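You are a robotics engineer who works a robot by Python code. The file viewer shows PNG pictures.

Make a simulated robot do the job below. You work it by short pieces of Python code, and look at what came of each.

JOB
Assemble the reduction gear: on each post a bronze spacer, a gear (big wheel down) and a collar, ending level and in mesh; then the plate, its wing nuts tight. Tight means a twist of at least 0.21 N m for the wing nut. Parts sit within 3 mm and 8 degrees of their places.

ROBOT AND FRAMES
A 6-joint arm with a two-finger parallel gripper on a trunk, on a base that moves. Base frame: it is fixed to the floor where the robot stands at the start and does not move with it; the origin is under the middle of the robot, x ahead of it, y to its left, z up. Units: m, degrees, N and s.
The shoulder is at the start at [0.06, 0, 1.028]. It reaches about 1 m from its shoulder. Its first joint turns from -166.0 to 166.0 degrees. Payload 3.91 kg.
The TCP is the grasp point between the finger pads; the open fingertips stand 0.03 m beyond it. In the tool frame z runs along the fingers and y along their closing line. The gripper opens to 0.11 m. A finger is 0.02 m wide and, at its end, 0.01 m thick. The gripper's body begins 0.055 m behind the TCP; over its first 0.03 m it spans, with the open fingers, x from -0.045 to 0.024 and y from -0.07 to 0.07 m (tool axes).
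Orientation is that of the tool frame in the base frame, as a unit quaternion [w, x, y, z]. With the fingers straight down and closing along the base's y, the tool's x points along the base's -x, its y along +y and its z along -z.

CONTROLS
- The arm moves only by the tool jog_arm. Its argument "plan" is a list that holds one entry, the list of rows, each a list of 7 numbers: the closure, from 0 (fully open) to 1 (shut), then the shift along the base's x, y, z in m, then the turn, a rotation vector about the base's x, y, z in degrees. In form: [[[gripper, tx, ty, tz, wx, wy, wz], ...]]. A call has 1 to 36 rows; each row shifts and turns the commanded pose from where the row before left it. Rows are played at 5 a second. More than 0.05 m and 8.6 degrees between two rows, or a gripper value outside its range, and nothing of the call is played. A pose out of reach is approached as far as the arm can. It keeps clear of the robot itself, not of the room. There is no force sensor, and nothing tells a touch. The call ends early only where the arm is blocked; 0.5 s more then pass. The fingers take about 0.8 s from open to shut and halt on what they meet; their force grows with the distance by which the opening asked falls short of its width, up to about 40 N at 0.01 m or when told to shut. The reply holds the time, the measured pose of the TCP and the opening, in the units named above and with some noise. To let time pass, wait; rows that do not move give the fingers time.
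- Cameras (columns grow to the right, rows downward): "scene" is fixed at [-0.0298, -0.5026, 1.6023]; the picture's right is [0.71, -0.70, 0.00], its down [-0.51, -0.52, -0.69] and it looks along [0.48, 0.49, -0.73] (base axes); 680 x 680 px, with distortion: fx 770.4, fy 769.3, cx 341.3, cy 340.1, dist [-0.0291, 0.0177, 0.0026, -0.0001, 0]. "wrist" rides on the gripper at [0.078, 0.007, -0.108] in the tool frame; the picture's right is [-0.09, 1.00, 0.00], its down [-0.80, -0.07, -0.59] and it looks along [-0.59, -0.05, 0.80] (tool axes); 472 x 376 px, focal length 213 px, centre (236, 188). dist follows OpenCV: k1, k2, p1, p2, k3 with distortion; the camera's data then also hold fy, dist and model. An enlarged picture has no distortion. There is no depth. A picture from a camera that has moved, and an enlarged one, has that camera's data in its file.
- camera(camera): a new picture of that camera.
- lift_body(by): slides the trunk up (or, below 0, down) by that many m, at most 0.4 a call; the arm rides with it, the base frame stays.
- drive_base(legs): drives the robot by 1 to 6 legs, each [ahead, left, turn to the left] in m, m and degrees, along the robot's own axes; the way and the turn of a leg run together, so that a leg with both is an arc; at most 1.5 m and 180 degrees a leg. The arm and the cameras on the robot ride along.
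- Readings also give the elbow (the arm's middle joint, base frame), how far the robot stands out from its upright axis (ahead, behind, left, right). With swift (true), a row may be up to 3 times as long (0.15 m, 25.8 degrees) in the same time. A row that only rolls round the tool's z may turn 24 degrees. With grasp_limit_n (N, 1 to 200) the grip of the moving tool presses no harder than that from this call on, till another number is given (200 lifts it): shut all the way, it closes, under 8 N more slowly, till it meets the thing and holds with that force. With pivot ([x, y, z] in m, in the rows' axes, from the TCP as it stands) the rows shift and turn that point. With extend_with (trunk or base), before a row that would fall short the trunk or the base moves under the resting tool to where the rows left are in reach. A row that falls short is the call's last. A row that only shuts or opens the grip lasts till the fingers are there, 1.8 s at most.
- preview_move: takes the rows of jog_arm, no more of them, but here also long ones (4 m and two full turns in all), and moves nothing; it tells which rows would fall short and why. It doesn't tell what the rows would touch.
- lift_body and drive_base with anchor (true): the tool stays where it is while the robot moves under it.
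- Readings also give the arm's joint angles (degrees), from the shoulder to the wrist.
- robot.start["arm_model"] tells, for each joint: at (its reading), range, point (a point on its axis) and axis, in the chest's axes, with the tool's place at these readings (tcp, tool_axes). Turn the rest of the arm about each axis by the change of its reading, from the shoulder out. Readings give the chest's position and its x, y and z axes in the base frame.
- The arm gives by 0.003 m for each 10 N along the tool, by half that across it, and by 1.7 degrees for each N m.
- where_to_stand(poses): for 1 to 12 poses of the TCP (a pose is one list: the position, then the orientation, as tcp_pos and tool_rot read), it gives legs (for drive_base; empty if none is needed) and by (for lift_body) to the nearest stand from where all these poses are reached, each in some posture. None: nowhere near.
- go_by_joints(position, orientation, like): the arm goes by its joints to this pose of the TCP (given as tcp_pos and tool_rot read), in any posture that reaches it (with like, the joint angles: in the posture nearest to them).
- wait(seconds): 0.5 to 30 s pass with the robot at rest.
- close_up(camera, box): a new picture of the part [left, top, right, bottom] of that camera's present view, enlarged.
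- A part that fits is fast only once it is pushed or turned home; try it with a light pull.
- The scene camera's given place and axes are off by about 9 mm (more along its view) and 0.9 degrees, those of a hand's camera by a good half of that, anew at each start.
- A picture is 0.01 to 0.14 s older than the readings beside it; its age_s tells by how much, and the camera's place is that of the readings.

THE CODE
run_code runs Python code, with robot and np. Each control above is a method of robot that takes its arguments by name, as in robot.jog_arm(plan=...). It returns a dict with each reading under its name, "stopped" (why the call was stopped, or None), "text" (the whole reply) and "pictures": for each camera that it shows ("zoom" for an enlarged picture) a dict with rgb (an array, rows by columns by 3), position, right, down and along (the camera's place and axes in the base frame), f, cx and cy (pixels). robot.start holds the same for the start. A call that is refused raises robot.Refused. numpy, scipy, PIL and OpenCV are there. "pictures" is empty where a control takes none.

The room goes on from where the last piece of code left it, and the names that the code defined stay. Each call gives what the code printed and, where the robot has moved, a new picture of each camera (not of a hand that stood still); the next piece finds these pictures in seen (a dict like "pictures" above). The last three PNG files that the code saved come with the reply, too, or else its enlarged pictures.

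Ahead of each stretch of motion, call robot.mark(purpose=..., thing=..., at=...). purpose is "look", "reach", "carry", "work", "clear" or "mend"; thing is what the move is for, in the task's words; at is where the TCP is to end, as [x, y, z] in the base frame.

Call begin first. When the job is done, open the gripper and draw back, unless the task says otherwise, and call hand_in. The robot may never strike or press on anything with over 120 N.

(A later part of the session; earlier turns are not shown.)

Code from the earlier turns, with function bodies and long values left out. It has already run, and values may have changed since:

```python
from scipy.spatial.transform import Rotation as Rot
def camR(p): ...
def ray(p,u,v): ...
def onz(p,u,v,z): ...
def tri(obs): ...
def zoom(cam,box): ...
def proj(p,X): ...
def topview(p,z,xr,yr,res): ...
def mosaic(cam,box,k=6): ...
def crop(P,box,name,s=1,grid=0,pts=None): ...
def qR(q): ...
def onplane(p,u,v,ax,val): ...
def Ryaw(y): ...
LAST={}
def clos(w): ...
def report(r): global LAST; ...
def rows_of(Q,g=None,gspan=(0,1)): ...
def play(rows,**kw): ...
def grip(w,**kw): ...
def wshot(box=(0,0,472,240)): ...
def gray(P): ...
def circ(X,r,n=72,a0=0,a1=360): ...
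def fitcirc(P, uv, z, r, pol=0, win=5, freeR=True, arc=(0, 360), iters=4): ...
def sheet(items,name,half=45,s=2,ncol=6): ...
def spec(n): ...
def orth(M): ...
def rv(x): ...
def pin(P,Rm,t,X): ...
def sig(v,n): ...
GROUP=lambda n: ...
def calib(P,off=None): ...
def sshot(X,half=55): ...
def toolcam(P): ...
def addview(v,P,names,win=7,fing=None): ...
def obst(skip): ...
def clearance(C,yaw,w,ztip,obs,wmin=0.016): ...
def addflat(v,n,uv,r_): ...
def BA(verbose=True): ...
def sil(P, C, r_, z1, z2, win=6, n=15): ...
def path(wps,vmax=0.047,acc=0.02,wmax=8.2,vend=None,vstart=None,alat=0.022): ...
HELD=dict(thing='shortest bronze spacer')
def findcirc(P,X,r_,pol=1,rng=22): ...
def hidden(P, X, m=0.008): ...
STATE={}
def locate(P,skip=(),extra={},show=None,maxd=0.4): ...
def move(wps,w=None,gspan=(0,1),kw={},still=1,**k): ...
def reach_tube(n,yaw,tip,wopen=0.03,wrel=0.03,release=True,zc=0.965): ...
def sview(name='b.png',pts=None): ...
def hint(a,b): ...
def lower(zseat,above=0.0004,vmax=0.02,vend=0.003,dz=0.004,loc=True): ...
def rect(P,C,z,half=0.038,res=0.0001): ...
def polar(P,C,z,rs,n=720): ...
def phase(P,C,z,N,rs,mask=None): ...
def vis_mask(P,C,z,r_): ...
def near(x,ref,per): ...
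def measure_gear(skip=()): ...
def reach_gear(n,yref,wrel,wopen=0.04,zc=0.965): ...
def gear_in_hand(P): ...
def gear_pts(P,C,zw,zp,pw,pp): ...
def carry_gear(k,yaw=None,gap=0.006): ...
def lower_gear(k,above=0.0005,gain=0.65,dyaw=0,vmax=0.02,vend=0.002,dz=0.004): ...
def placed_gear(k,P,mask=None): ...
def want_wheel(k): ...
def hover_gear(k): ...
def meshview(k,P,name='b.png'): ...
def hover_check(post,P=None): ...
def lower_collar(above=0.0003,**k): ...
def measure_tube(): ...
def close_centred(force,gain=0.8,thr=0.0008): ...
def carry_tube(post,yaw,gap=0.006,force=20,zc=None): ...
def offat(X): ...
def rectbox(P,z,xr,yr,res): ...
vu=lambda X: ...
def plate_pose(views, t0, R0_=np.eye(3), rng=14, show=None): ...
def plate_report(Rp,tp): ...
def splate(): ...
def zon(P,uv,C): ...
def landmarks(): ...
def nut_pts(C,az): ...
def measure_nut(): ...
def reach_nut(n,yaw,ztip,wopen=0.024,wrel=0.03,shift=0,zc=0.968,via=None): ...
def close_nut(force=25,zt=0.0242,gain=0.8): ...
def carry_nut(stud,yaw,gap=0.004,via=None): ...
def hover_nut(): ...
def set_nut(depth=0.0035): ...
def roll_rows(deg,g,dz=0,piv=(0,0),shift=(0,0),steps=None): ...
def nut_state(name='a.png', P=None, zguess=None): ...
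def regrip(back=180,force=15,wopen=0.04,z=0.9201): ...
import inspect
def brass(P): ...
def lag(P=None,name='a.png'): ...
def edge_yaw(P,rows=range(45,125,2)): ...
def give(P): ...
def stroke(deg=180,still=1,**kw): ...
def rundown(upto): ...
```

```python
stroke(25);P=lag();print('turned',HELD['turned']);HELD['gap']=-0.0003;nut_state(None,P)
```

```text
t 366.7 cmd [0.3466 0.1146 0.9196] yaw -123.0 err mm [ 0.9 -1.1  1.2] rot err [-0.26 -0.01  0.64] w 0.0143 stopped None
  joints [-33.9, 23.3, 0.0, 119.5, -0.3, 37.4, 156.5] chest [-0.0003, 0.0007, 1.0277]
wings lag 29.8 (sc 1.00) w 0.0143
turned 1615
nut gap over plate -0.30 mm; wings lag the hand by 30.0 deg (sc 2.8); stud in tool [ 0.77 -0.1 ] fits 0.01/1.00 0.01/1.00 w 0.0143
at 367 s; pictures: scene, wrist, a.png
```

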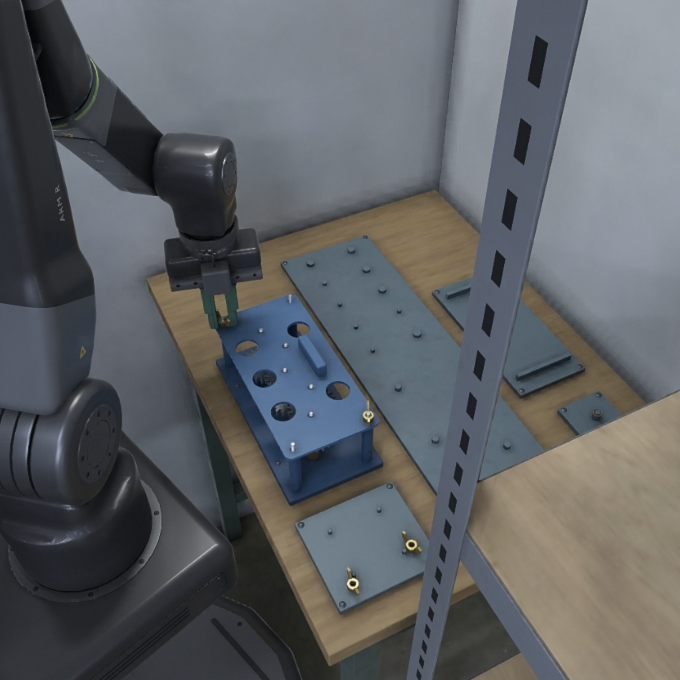

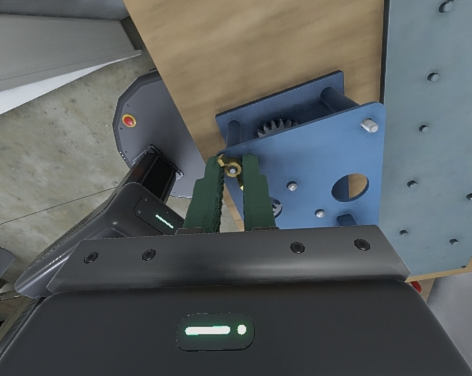

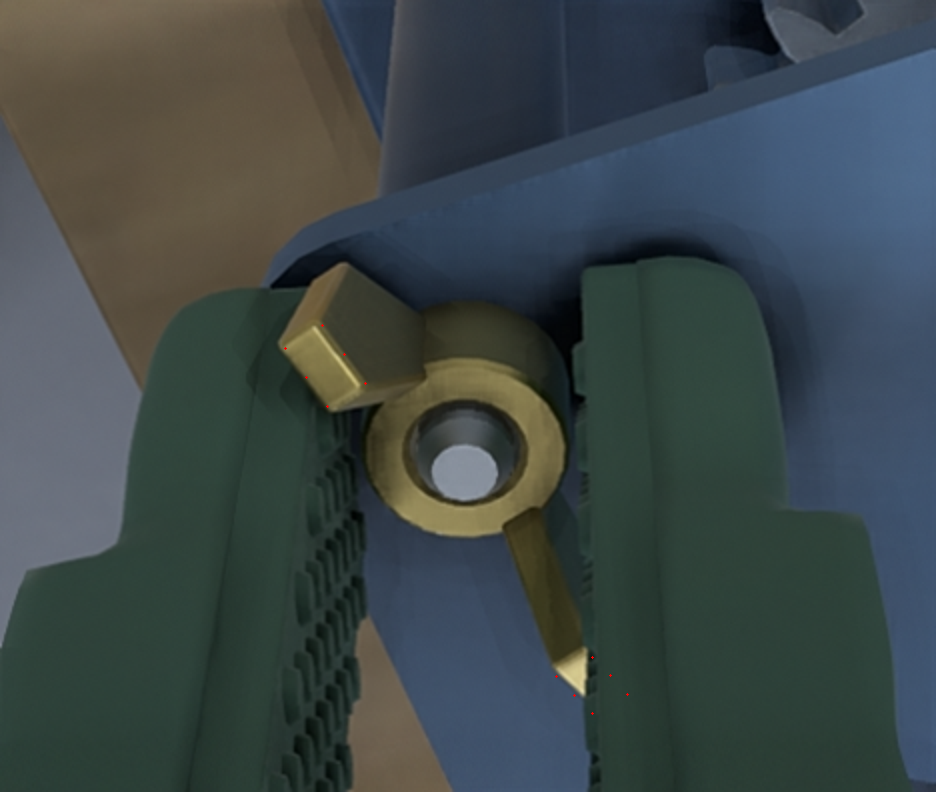

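```python
AM=robot.start['arm_model'];print(AM)
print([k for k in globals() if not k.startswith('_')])
print({k:v for k,v in LAST.items() if k not in('pictures','text')})
```

```text
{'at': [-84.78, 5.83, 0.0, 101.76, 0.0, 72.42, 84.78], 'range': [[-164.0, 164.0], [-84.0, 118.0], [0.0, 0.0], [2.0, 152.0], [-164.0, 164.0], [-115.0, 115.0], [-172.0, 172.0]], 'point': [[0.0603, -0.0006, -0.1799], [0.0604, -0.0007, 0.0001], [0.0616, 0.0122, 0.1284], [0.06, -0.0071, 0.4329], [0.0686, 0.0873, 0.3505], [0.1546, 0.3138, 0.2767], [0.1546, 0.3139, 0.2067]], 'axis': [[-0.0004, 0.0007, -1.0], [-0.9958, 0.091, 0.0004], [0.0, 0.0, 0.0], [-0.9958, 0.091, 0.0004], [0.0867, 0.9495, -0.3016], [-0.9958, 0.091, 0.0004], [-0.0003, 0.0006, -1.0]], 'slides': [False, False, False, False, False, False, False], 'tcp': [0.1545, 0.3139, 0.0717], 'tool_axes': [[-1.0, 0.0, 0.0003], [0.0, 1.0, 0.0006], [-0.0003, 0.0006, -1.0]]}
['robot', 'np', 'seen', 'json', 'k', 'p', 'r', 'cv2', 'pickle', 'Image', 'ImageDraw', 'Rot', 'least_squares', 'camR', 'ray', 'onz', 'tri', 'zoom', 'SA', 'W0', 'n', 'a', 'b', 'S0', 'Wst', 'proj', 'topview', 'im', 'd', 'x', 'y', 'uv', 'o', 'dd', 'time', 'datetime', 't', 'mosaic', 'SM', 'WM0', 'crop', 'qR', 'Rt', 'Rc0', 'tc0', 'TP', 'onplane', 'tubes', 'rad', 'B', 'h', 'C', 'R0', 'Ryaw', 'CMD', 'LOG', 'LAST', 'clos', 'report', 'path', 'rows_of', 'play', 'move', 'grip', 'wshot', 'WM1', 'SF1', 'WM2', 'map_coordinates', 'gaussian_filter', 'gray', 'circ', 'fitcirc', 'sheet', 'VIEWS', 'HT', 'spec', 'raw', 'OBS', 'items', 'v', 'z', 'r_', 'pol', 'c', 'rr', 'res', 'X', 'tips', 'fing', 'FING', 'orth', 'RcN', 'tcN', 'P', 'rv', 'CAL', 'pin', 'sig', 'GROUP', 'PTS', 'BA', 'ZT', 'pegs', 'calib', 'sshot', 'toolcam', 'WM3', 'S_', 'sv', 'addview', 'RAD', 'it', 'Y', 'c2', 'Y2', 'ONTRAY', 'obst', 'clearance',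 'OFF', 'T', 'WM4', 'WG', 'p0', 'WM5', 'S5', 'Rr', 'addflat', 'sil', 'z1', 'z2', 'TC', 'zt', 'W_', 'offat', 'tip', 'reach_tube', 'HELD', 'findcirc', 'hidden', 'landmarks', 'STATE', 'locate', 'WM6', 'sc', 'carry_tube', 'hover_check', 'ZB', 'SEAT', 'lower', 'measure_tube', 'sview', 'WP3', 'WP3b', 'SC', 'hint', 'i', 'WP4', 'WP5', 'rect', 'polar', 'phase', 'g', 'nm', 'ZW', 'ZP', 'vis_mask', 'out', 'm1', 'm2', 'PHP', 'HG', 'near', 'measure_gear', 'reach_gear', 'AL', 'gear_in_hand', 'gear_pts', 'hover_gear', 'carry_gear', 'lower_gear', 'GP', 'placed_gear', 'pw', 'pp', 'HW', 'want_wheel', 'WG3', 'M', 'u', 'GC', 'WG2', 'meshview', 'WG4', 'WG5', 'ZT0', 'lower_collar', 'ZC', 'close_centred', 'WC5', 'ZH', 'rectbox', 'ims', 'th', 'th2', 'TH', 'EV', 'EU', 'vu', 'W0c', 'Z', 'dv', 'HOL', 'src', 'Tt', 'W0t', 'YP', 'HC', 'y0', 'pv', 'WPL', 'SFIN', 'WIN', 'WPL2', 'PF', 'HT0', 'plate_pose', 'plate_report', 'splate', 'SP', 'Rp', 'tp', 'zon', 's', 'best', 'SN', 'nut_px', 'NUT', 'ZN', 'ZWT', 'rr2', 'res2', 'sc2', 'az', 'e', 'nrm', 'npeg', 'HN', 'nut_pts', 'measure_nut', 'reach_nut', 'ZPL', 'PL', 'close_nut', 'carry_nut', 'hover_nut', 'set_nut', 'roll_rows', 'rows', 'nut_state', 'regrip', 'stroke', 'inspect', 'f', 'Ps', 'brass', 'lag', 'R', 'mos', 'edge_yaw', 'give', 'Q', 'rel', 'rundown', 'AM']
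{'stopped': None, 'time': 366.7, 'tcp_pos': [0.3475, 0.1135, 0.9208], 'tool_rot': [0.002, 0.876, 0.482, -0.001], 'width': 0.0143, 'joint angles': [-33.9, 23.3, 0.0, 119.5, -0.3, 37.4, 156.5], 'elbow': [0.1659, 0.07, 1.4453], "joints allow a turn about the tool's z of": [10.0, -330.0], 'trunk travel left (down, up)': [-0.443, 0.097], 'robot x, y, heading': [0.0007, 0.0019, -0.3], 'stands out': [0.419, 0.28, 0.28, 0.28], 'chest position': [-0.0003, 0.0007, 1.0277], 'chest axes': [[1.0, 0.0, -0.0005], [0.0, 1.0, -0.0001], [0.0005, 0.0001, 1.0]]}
at 367 s; pictures: none, as the robot has not moved
```

```python
def fk(q,chest=(0,0.0007,1.028)):
    Rr=np.eye(3);tt=np.zeros(3);out=[]
    for a0,a,pt,ax in zip(AM['at'],q,AM['point'],AM['axis']):
        pt=np.array(pt);ax=np.array(ax);out.append((Rr@pt+tt+chest,Rr@ax))
        if np.linalg.norm(ax)>0.5:
            Rj=Rot.from_rotvec(ax/np.linalg.norm(ax)*np.radians(a-a0)).as_matrix();tt=Rr@(pt-Rj@pt)+tt;Rr=Rr@Rj
    return out,Rr@np.array(AM['tcp'])+tt+chest
J,tcp_=fk(LAST['joint angles']);print(tcp_,J[5])
def cyl(c,ax,r_,s,n=24):
    e1=np.cross(ax,[0,0,1.]);e1/=np.linalg.norm(e1);e2=np.cross(ax,e1);th=np.linspace(0,2*np.pi,n,endpoint=False)
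    return c+s*ax+r_*(np.cos(th)[:,None]*e1+np.sin(th)[:,None]*e2)
c5,a5=J[5];a5=a5*np.sign(-a5[1])
Q=calib(mosaic('scene',[130,100,290,330]))
crop(Q,[0,0,*Q['rgb'].shape[1::-1]],'a.png',s=0.7,pts=proj(Q,np.concatenate([cyl(c5,a5,0.02,0.055),cyl(c5,a5,0.04,0.045),cyl(c5,a5,0.04,-0.045)])))
Q=calib(mosaic('scene',[380,300,680,680]))
U=np.array([0.237,-0.327,0.])
crop(Q,[0,0,*Q['rgb'].shape[1::-1]],'b.png',s=0.45,pts=proj(Q,np.array([U+[0,0,z] for z in np.arange(0.6,1.3,0.02)])))
print(c5,a5)
```

```text
[0.3473 0.1138 0.921 ] (array([0.3476, 0.1145, 1.126 ]), array([-0.5612,  0.8276, -0.0024]))
[0.3476 0.1145 1.126 ] [ 0.5612 -0.8276  0.0024]
at 367 s; pictures: a.png, b.png
```

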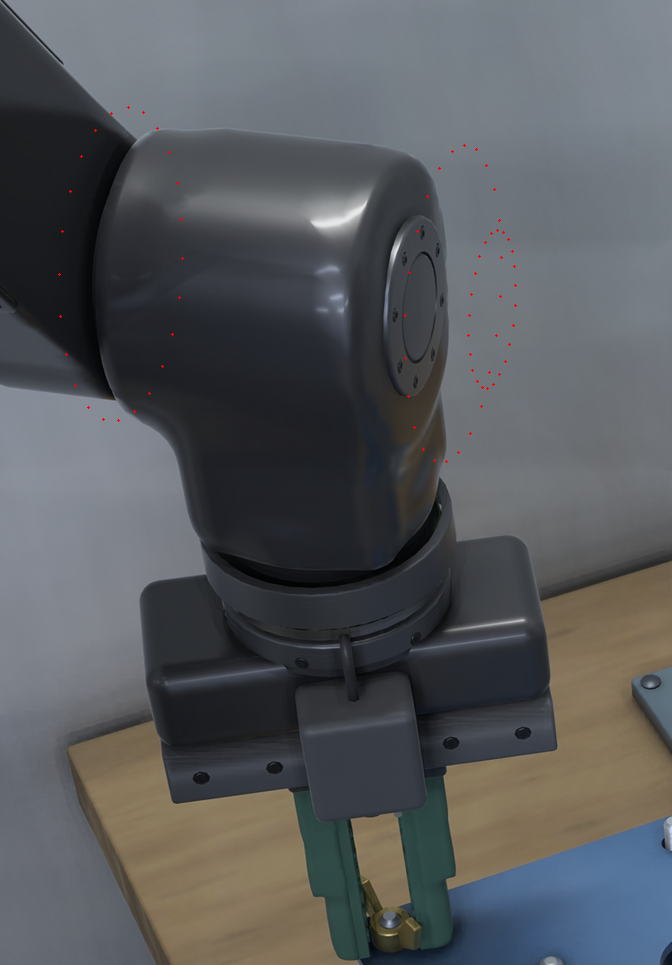

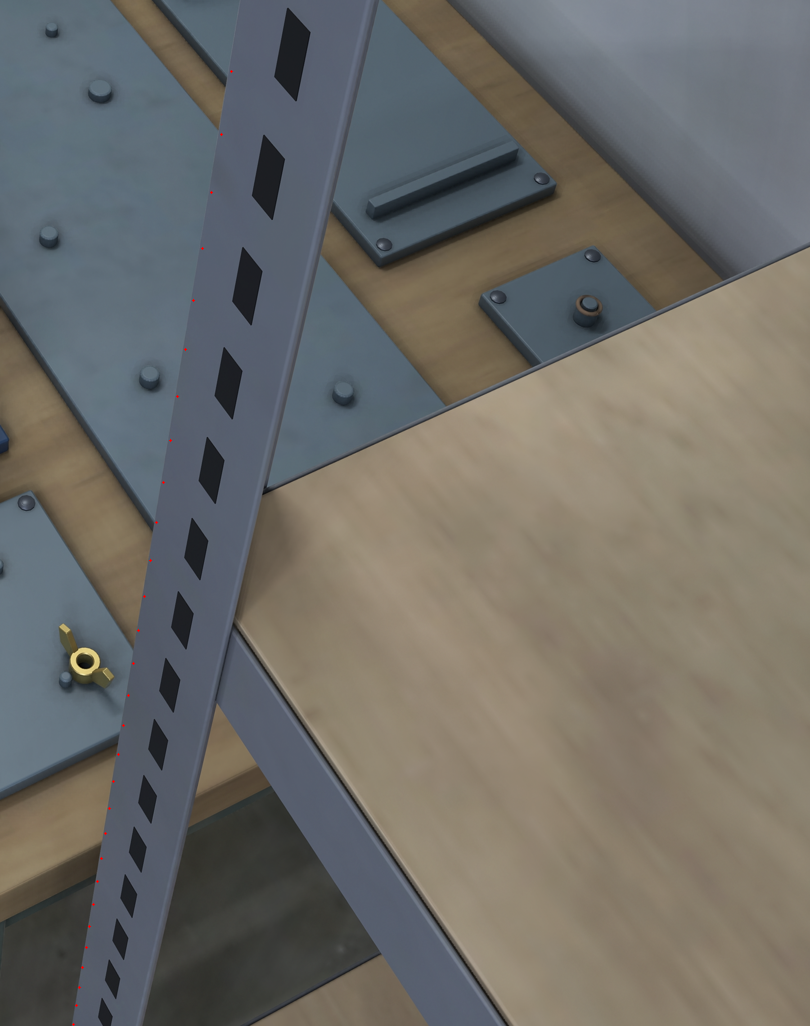

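```python
STATE['nuts']=['C','A']
P=reach_nut('w3',-113.5,0.8103,wrel=0.034,shift=-0.0045);HELD['shift']=0.0045
```

```text
t 367.3 cmd [0.3466 0.1146 0.9196] yaw -123.0 err mm [ 0.7 -0.3  0.5] rot err [ 0.01 -0.26  0.23] w 0.0341 stopped None
  joints [-34.0, 23.2, 0.0, 119.8, -0.2, 36.8, 157.0] chest [-0.0002, 0.0007, 1.0283]
t 371.6 cmd [ 0.2366 -0.2402  0.8397] yaw -113.5 err mm [ 1.2 -1.4  1.7] rot err [ 0.1   0.06 -0.07] w 0.0246 stopped None
  joints [41.2, 36.9, 0.0, 123.5, 0.1, 19.6, 72.4] chest [-0.0002, -0.0018, 1.0281]
located with {'t4': [-1.6, -1.0], 'n4': [1.3, 0.9]}
  true-cmd mm [ 0.76 -1.57  0.81] sd [0.36 0.5  0.66] rot [ 0.06  0.06 -0.07]
seen [ 0.2391 -0.2373  0.8162] map [ 0.2393 -0.2373  0.8162] r 6.06 res 0.18 sc 0.79 in tool mm [ 4.76 -0.19 24.31]
at 372 s; pictures: scene, wrist, a.png
```

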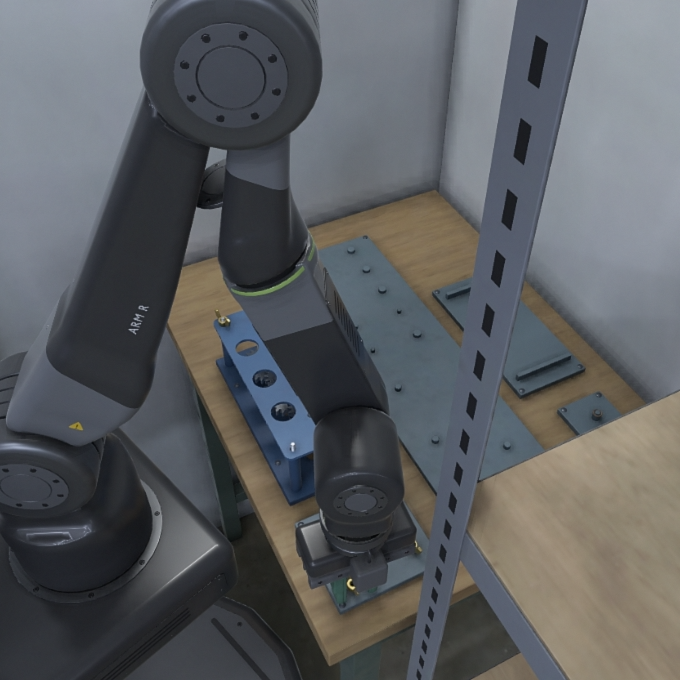

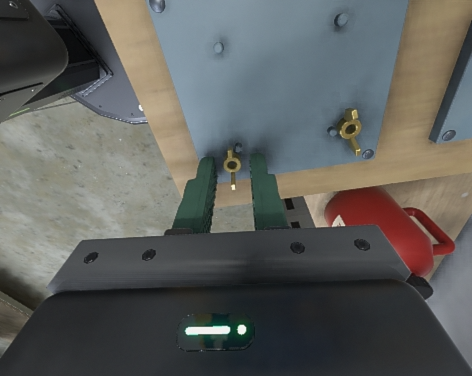

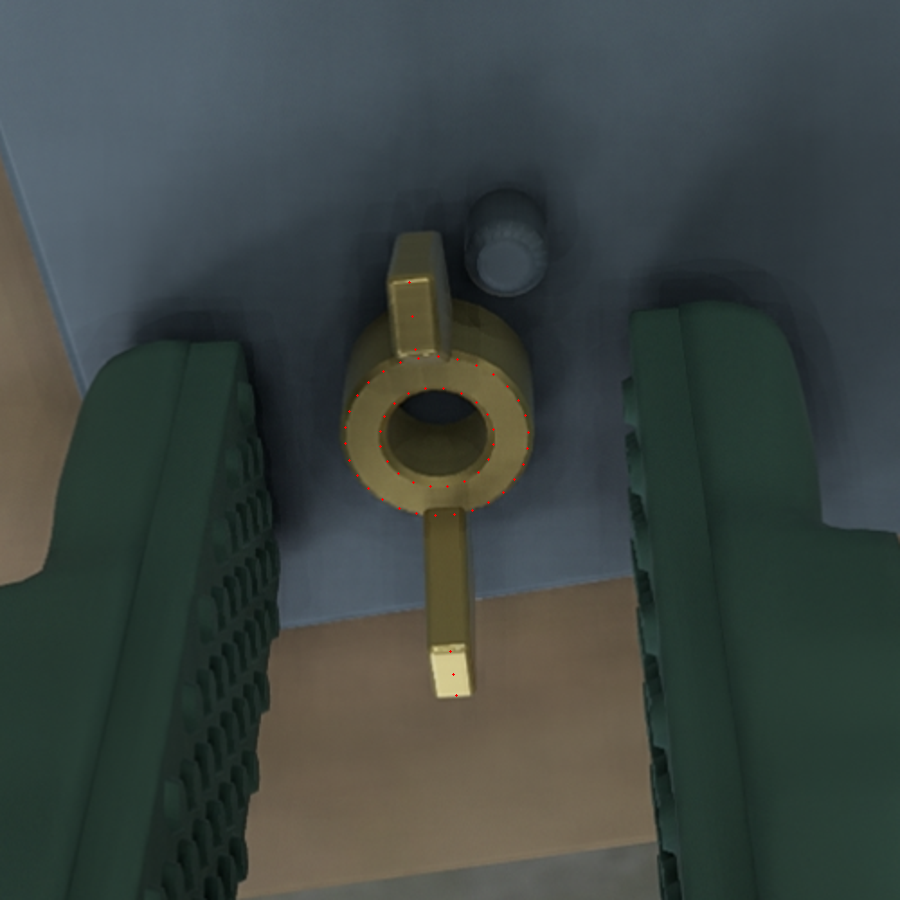

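```python
P=close_nut()
```

```text
t 372.7 cmd [ 0.2366 -0.2402  0.8397] yaw -113.5 err mm [ 1.4 -1.5  1.7] rot err [ 0.25  0.03 -0.07] w 0.0113 stopped None
  joints [41.2, 36.9, 0.0, 123.3, 0.4, 19.9, 72.0] chest [-0.0002, -0.0018, 1.0281]
located with {'t4': [-1.5, -0.9], 'n4': [1.3, 0.9]}
  true-cmd mm [ 1.1  -1.67  1.  ] sd [0.35 0.48 0.62] rot [ 0.27  0.14 -0.06]
seen [ 0.2401 -0.2364  0.8162] map [ 0.2393 -0.2373  0.8162] r 6.07 res 0.45 sc 0.57 in tool mm [ 5.86  0.15 24.52]
at 373 s; pictures: scene, wrist, a.png
```

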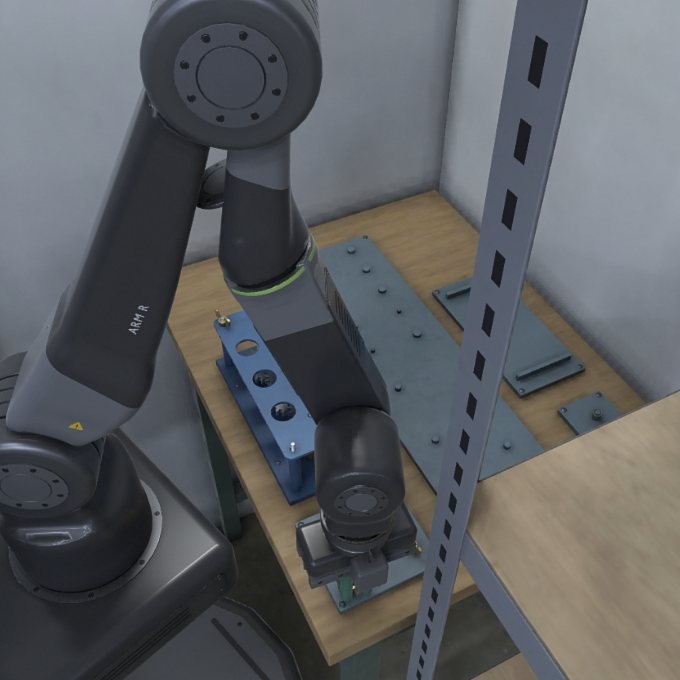

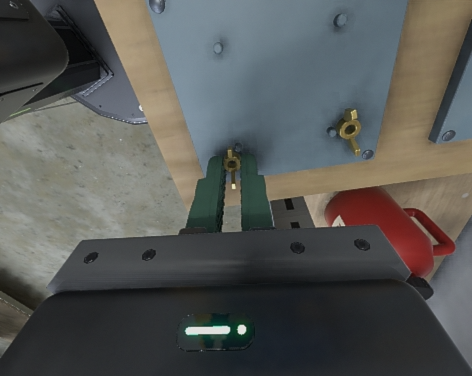

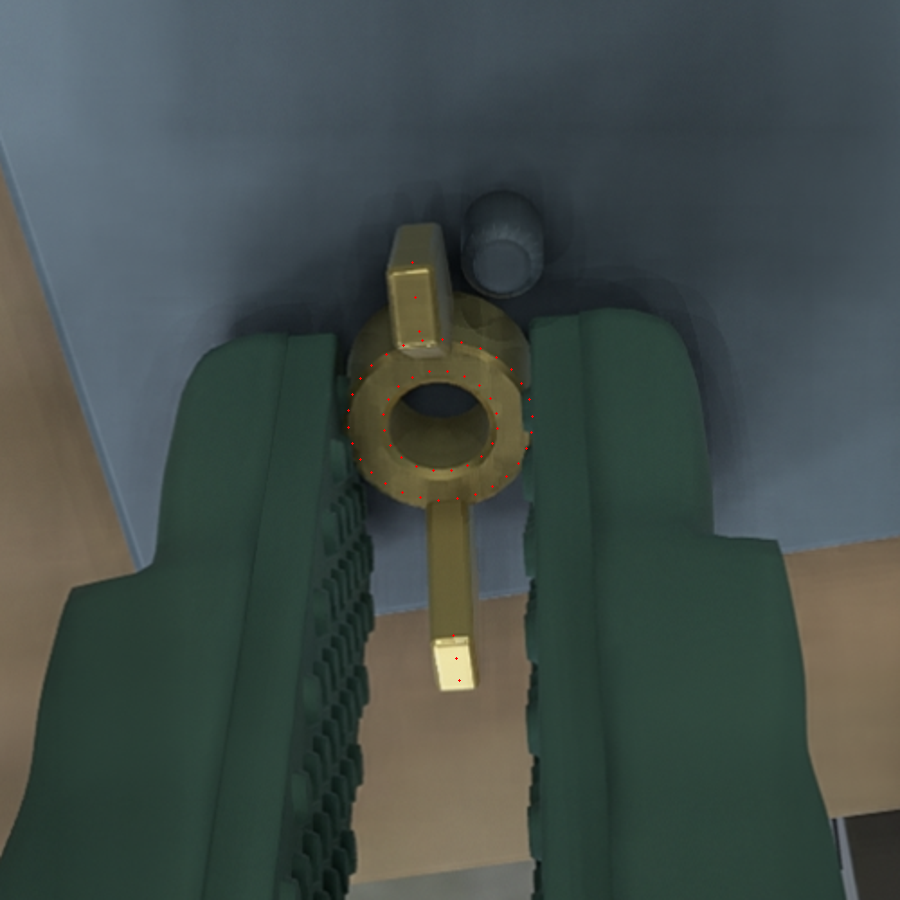

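```python
HELD['tool']=np.array([0.0053,0,0.0244])
P=carry_nut('B',40)
```

```text
t 378.8 cmd [0.4419 0.0888 0.933 ] yaw 40.0 err mm [ 0.6 -0.2 -0.6] rot err [-0.19  0.18 -0.01] w 0.0113 stopped None
  joints [-22.5, 29.2, 0.0, 105.5, -0.1, 45.3, -17.3] chest [0.0013, 0.0007, 1.0284]
located with {'o1': [-0.2, -0.0]}
  true-cmd mm [ 0.83 -0.86 -0.5 ] sd [0.23 0.16 0.69] rot [-0.08  0.17 -0.08]
in hand now [ 5.66  0.59 24.4 ] was [ 5.3  0.  24.4] res 0.62 sc 0.32
stud tip - nut bottom mm [ 0.17 -0.3  -2.92] e [-0.07  0.34 -1.1 ]
at 379 s; pictures: scene, wrist, a.png, b.png
```

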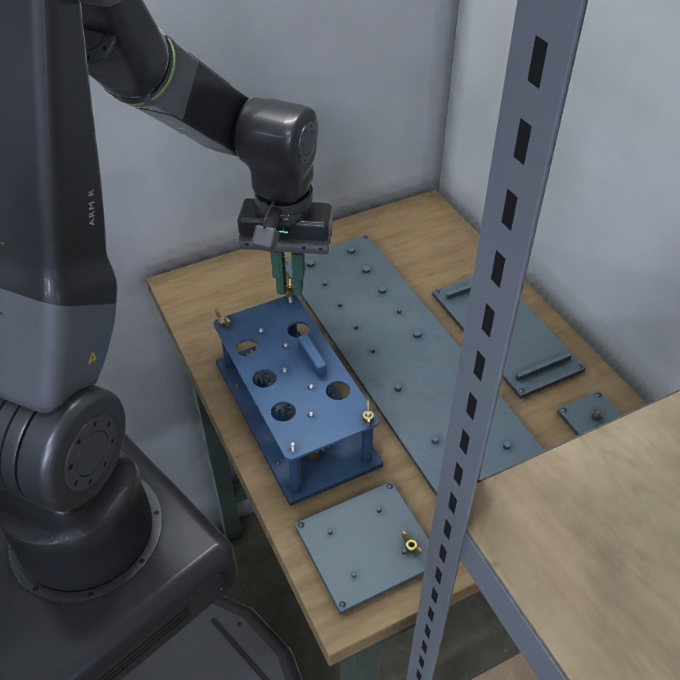

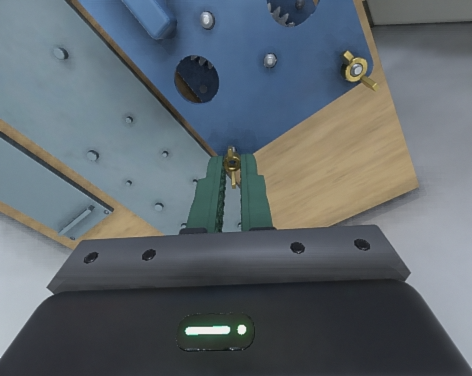

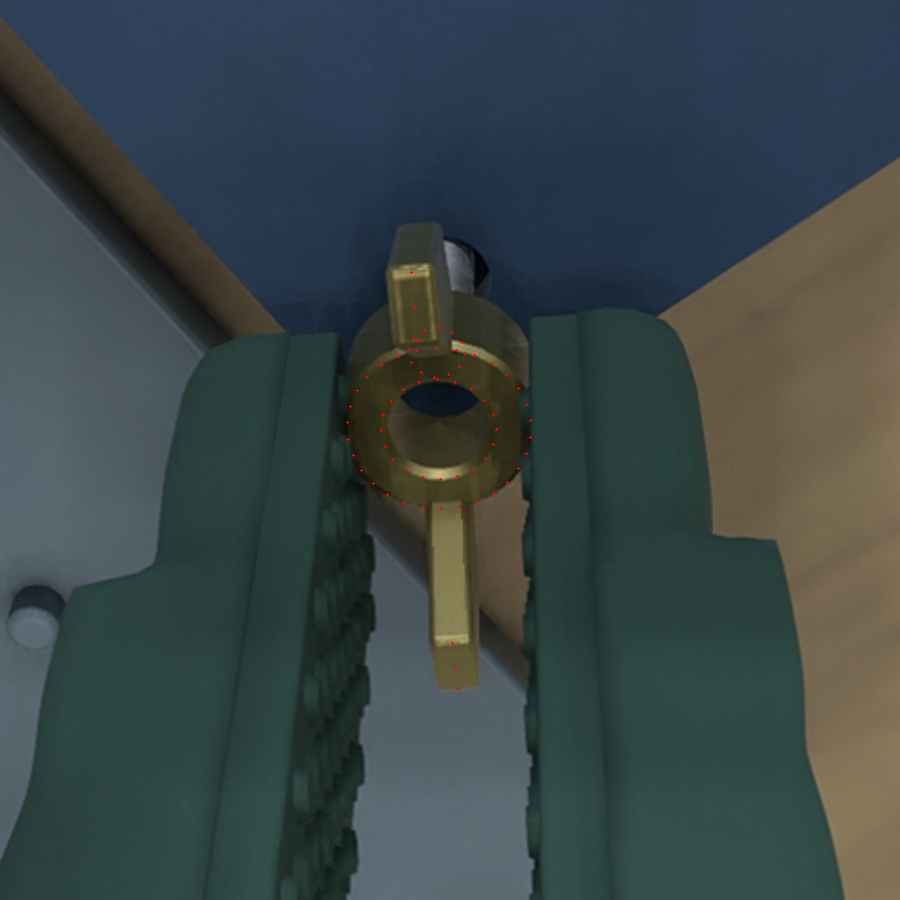

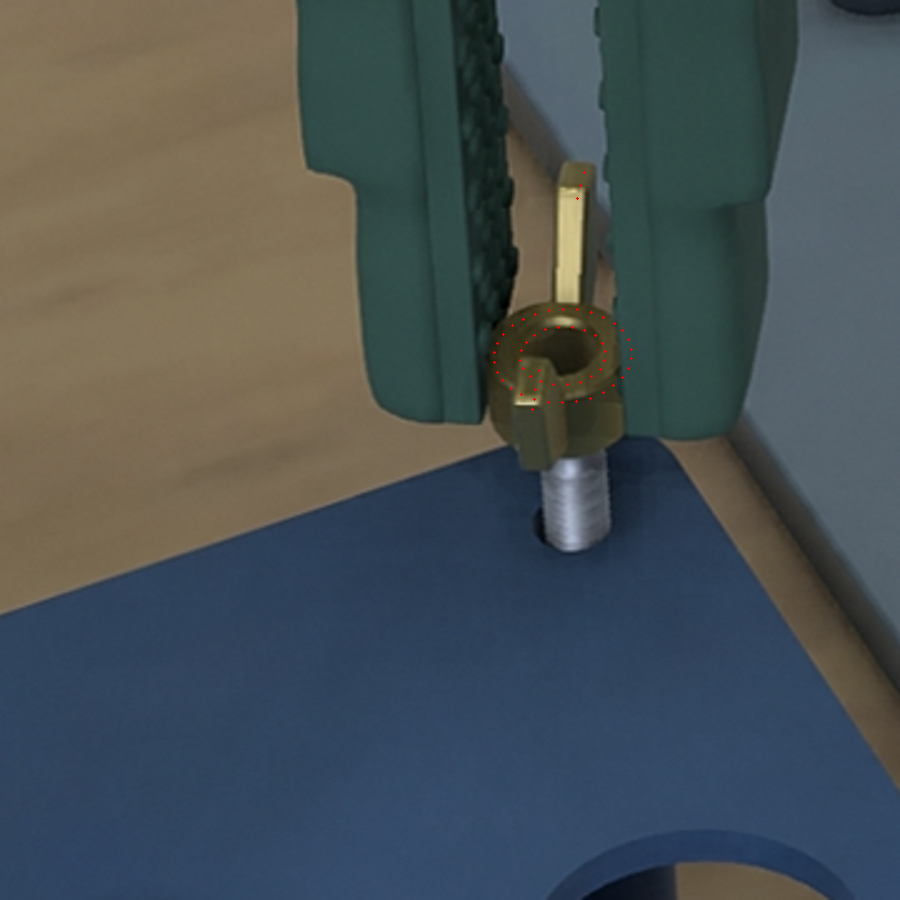

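```python
P=set_nut(depth=0.009)
```

```text
t 380.3 cmd [0.442  0.0886 0.9211] yaw 40.0 err mm [ 1.2 -0.6  1.9] rot err [-0.29  0.14 -0.01] w 0.0113 stopped None
  joints [-22.5, 30.4, 0.0, 105.9, -0.2, 43.8, -17.3] chest [0.0011, 0.0006, 1.0284]
located with {'o1': [-0.1, -0.1]}
  true-cmd mm [ 0.87 -1.34  1.89] sd [0.23 0.15 0.69] rot [-0.26  0.09 -0.01]
in hand now [ 5.77  0.32 24.4 ] was [ 5.3  0.  24.4] res 0.57 sc 0.40
stud tip - nut bottom mm [-0.06  0.45  6.6 ] e [-0.03 -0.14  1.29]
at 380 s; pictures: scene, wrist, a.png, b.png
```

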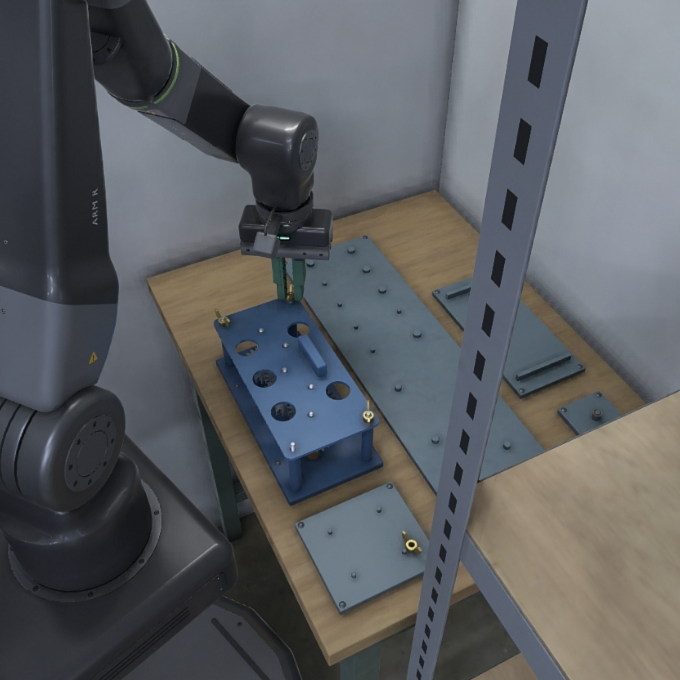

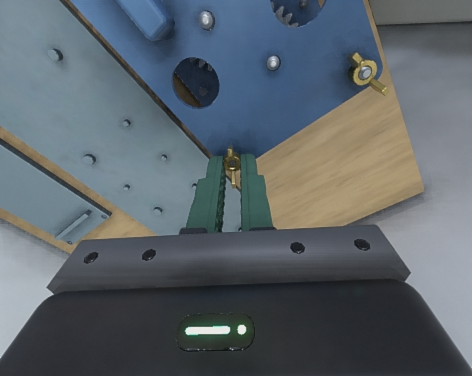

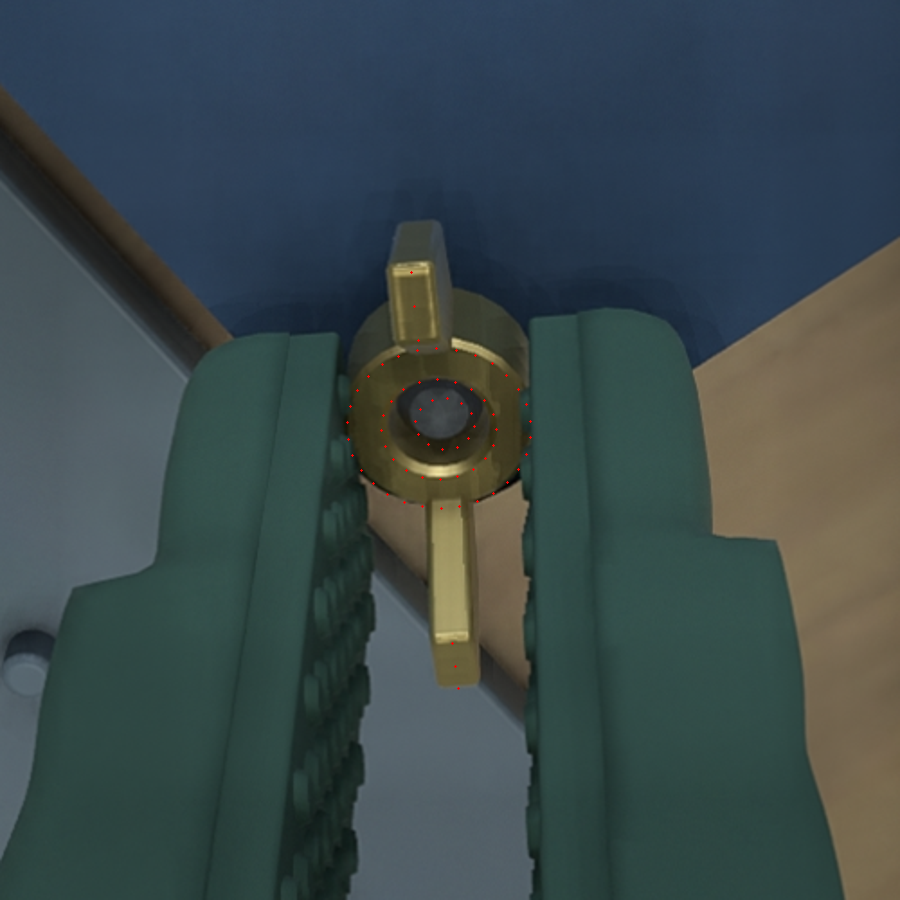

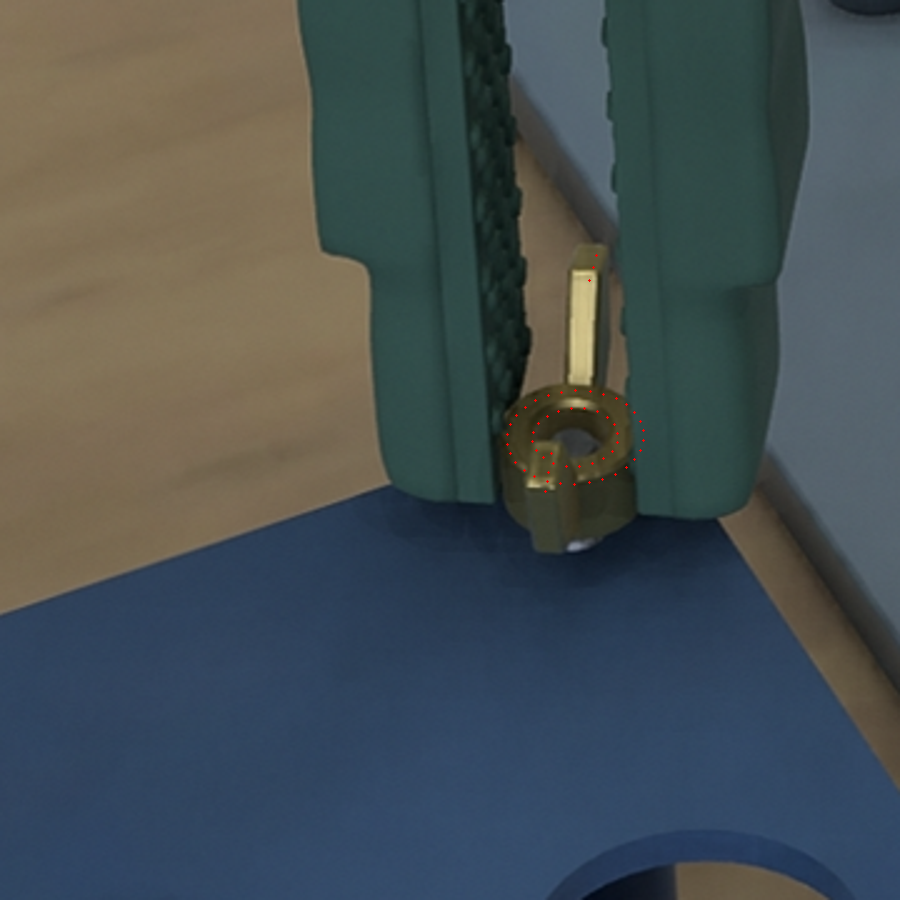

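```python
src_=inspect.getsource(nut_state).replace("findcirc(TC,[0,0,zs]","findcirc(TC,[x0,0,zs]").replace("zguess=None):","zguess=None,x0=0):")
exec(src_)
robot.mark(purpose='work',thing='wing nut',at=[0.4387,0.0842,0.9202])
play(roll_rows(-180,1.0,dz=-0.001,piv=(0.0055,0))+[[1.0,0,0,0,0,0,0]]);HELD['turned']=180
HELD['gap']=0.0033;P=nut_state('a.png',x0=0.0065)
```

```text
Traceback (most recent call last):
  File "code124", line 4, in <module>
    play(roll_rows(-180,1.0,dz=-0.001,piv=(0.0055,0))+[[1.0,0,0,0,0,0,0]]);HELD['turned']=180
    ~~~~^^^^^^^^^^^^^^^^^^^^^^^^^^^^^^^^^^^^^^^^^^^^^^^^^^^^^^^^^^^^^^^^^^
  File "code9", line 46, in play
    ch=rows[i:i+36];r=robot.jog_arm(plan=[ch],**kw);a=np.array(ch)
                      ~~~~~~~~~~~~~^^^^^^^^^^^^^^^^
Refused: row 2 steps farther than a row can; nothing moved
at 380 s; pictures: scene, wrist
```

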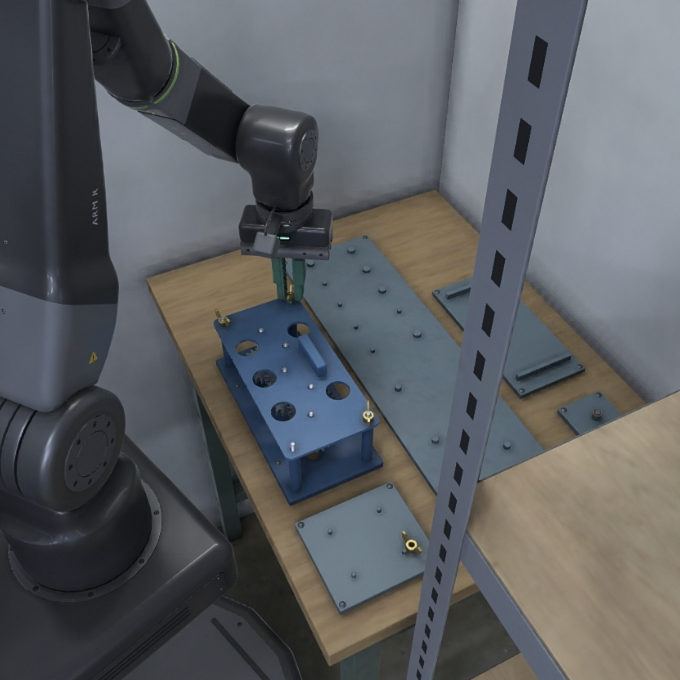

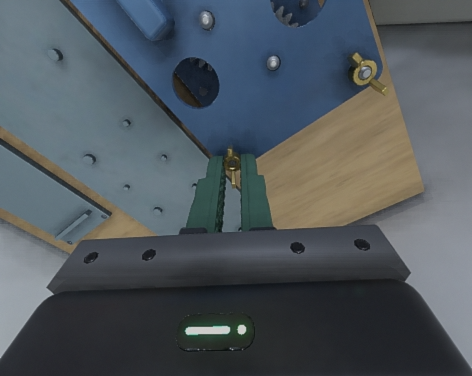

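```python
play(roll_rows(-180,1.0,dz=-0.001,piv=(0.0055,0),steps=np.r_[6,np.ones(13)*168/13,6])+[[1.0,0,0,0,0,0,0]]);HELD['turned']=180
HELD['gap']=0.0033;P=nut_state('a.png',x0=0.0065)
```

```text
t 383.7 cmd [0.4336 0.0816 0.9201] yaw -140.0 err mm [ 1.8 -0.6  2. ] rot err [ 0.09 -0.58 -0.01] w 0.0113 stopped None
  joints [-22.0, 29.4, 0.0, 107.8, -0.1, 42.2, 162.0] chest [0.001, 0.0006, 1.0284]
nut gap over plate 3.29 mm; wings lag the hand by 0.8 deg (sc 3.9); stud in tool [7.01 0.21] fits 0.00/1.00 0.22/1.00 w 0.0113
at 384 s; pictures: scene, wrist, a.png
```

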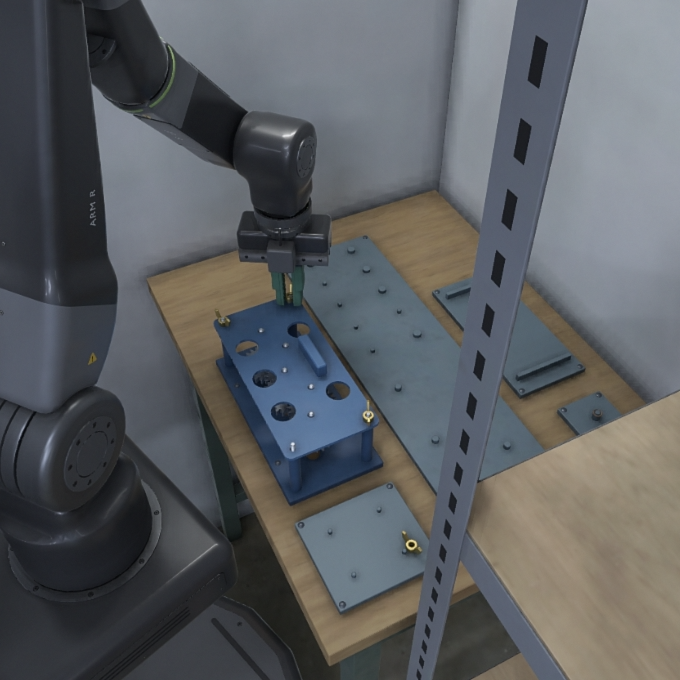

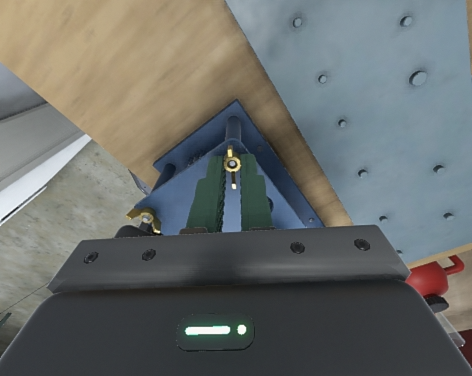

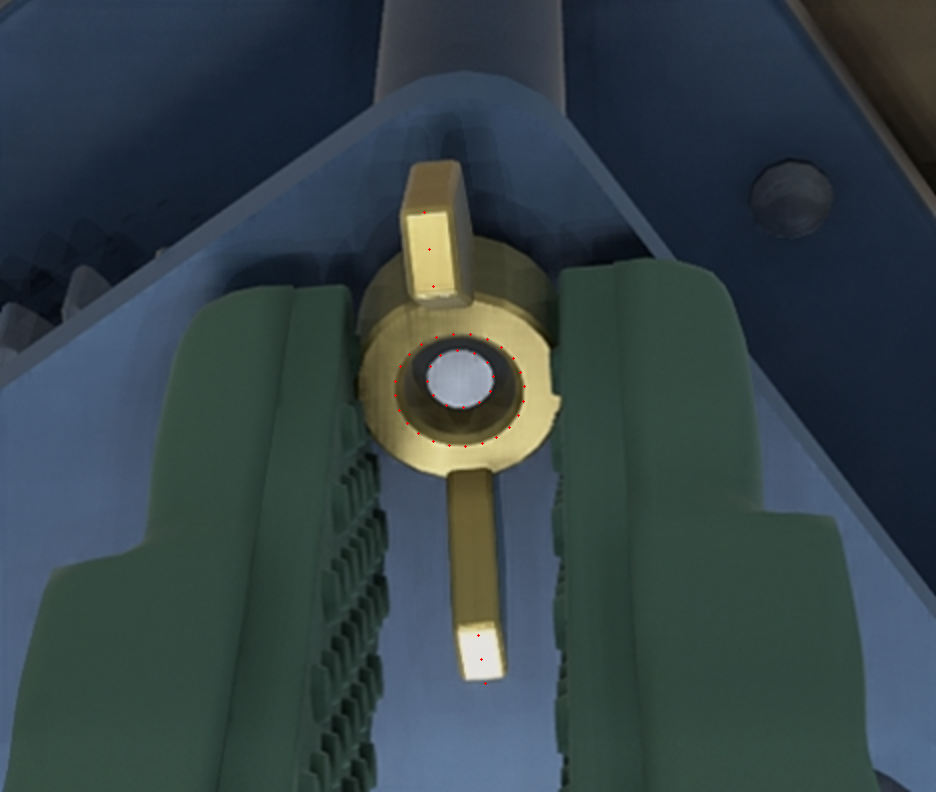

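```python
regrip(wopen=0.046);stroke();HELD['gap']=0.0028;nut_state('a.png');print('turned',HELD['turned'])
if abs(HELD['gap']-0.0028)<0.0003: rundown(1260)
```

```text
t 389.8 cmd [0.4378 0.0854 0.9201] yaw 40.0 err mm [ 0.7 -2.1  0.4] rot err [-0.08  0.22 -0.01] w 0.0116 stopped None
  joints [-22.3, 30.3, 0.0, 106.9, -0.1, 42.8, -17.7] chest [0.0013, 0.0002, 1.0284]
t 391.9 cmd [0.4378 0.0854 0.9196] yaw -140.0 err mm [ 1.9 -2.  -0.5] rot err [-0.19  0.18 -0.12] w 0.0116 stopped None
  joints [-22.3, 30.5, 0.0, 106.8, -0.1, 42.9, 162.4] chest [0.0015, 0.0004, 1.0284]
nut gap over plate 2.83 mm; wings lag the hand by 1.0 deg (sc 3.8); stud in tool [-0.25 -0.01] fits 0.03/1.00 0.02/1.00 w 0.0116
turned 360
t 397.2 cmd [0.4378 0.0854 0.9201] yaw 40.0 err mm [ 1.7 -2.2 -0.6] rot err [ 0.11  0.04 -0.12] w 0.0117 stopped None
  joints [-22.2, 30.4, 0.0, 106.8, 0.1, 42.8, -17.7] chest [0.0014, 0.0004, 1.0284]
t 399.4 cmd [0.4378 0.0854 0.9196] yaw -140.0 err mm [ 0.8 -0.8  0.1] rot err [-0.07 -0.15  0.13] w 0.0116 stopped None
  joints [-22.3, 30.4, 0.0, 107.1, -0.2, 42.4, 162.2] chest [0.0013, 0.0003, 1.0284]
nut gap over plate 2.30 mm; wings lag the hand by 1.5 deg (sc 3.8); stud in tool [ 0.37 -0.01] fits 0.01/1.00 0.01/1.00 w 0.0116
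turned 540
t 404.7 cmd [0.4378 0.0854 0.9201] yaw 40.0 err mm [ 1.2 -0.6 -0.2] rot err [-0.04  0.11  0.13] w 0.0117 stopped None
  joints [-22.3, 30.5, 0.0, 106.8, -0.1, 42.8, -17.7] chest [0.0014, 0.0003, 1.0283]
t 406.9 cmd [0.4378 0.0854 0.9196] yaw -140.0 err mm [ 1.  -0.6 -0.2] rot err [-0.18 -0.19 -0.23] w 0.0116 stopped None
  joints [-22.4, 30.4, 0.0, 107.1, -0.4, 42.3, 163.0] chest [0.0016, 0.0004, 1.0284]
nut gap over plate 1.82 mm; wings lag the hand by 2.0 deg (sc 3.8); stud in tool [-0.02 -0.02] fits 0.01/1.00 0.01/1.00 w 0.0116
turned 720
t 412.3 cmd [0.4378 0.0854 0.9201] yaw 40.0 err mm [ 1.8 -1.  -0.4] rot err [-0.15  0.07 -0.01] w 0.0117 stopped None
  joints [-22.4, 30.4, 0.0, 106.9, -0.3, 42.8, -17.4] chest [0.0018, 0.0002, 1.0283]
t 414.5 cmd [0.4378 0.0854 0.9196] yaw -140.0 err mm [ 1.4 -1.5 -0.4] rot err [-0.23  0.28  0.13] w 0.0117 stopped None
  joints [-22.3, 30.5, 0.0, 106.9, -0.2, 42.9, 162.4] chest [0.0002, 0.0005, 1.0282]
nut gap over plate 1.31 mm; wings lag the hand by 2.2 deg (sc 3.8); stud in tool [ 0.13 -0.02] fits 0.00/1.00 0.01/1.00 w 0.0117
turned 900
t 420.0 cmd [0.4378 0.0854 0.9201] yaw 40.0 err mm [ 0.8 -0.5  0.8] rot err [-0.04  0.11 -0.23] w 0.0117 stopped None
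  joints [-22.3, 30.4, 0.0, 106.8, -0.1, 42.9, -17.5] chest [-0.0001, 0.0007, 1.0283]
t 422.3 cmd [0.4378 0.0854 0.9196] yaw -140.0 err mm [ 0.9 -0.4  0.8] rot err [-0.08  0.22 -0.38] w 0.0116 stopped None
  joints [-22.3, 30.4, 0.0, 106.9, -0.1, 42.8, 162.8] chest [0.0001, 0.0006, 1.0283]
nut gap over plate 0.79 mm; wings lag the hand by 2.8 deg (sc 3.8); stud in tool [ 0.15 -0.  ] fits 0.01/1.00 0.02/1.00 w 0.0116
turned 1080
t 427.6 cmd [0.4378 0.0854 0.9201] yaw 40.0 err mm [ 1.4 -0.5  1.3] rot err [-0.28 -0.23 -0.01] w 0.0117 stopped None
  joints [-22.4, 30.2, 0.0, 107.1, -0.4, 42.5, -17.3] chest [-0.0002, 0.0006, 1.0283]
t 429.8 cmd [0.4378 0.0854 0.9196] yaw -140.0 err mm [1.7 0.4 0.3] rot err [-0.32 -0.12 -0.12] w 0.0116 stopped None
  joints [-22.5, 30.4, 0.0, 106.8, -0.5, 42.8, 163.1] chest [0.0, 0.0008, 1.0283]
nut gap over plate 0.29 mm; wings lag the hand by 2.5 deg (sc 3.9); stud in tool [-0.12  0.06] fits 0.02/1.00 0.01/1.00 w 0.0116
turned 1260
at 430 s; pictures: scene, wrist, a.png
```

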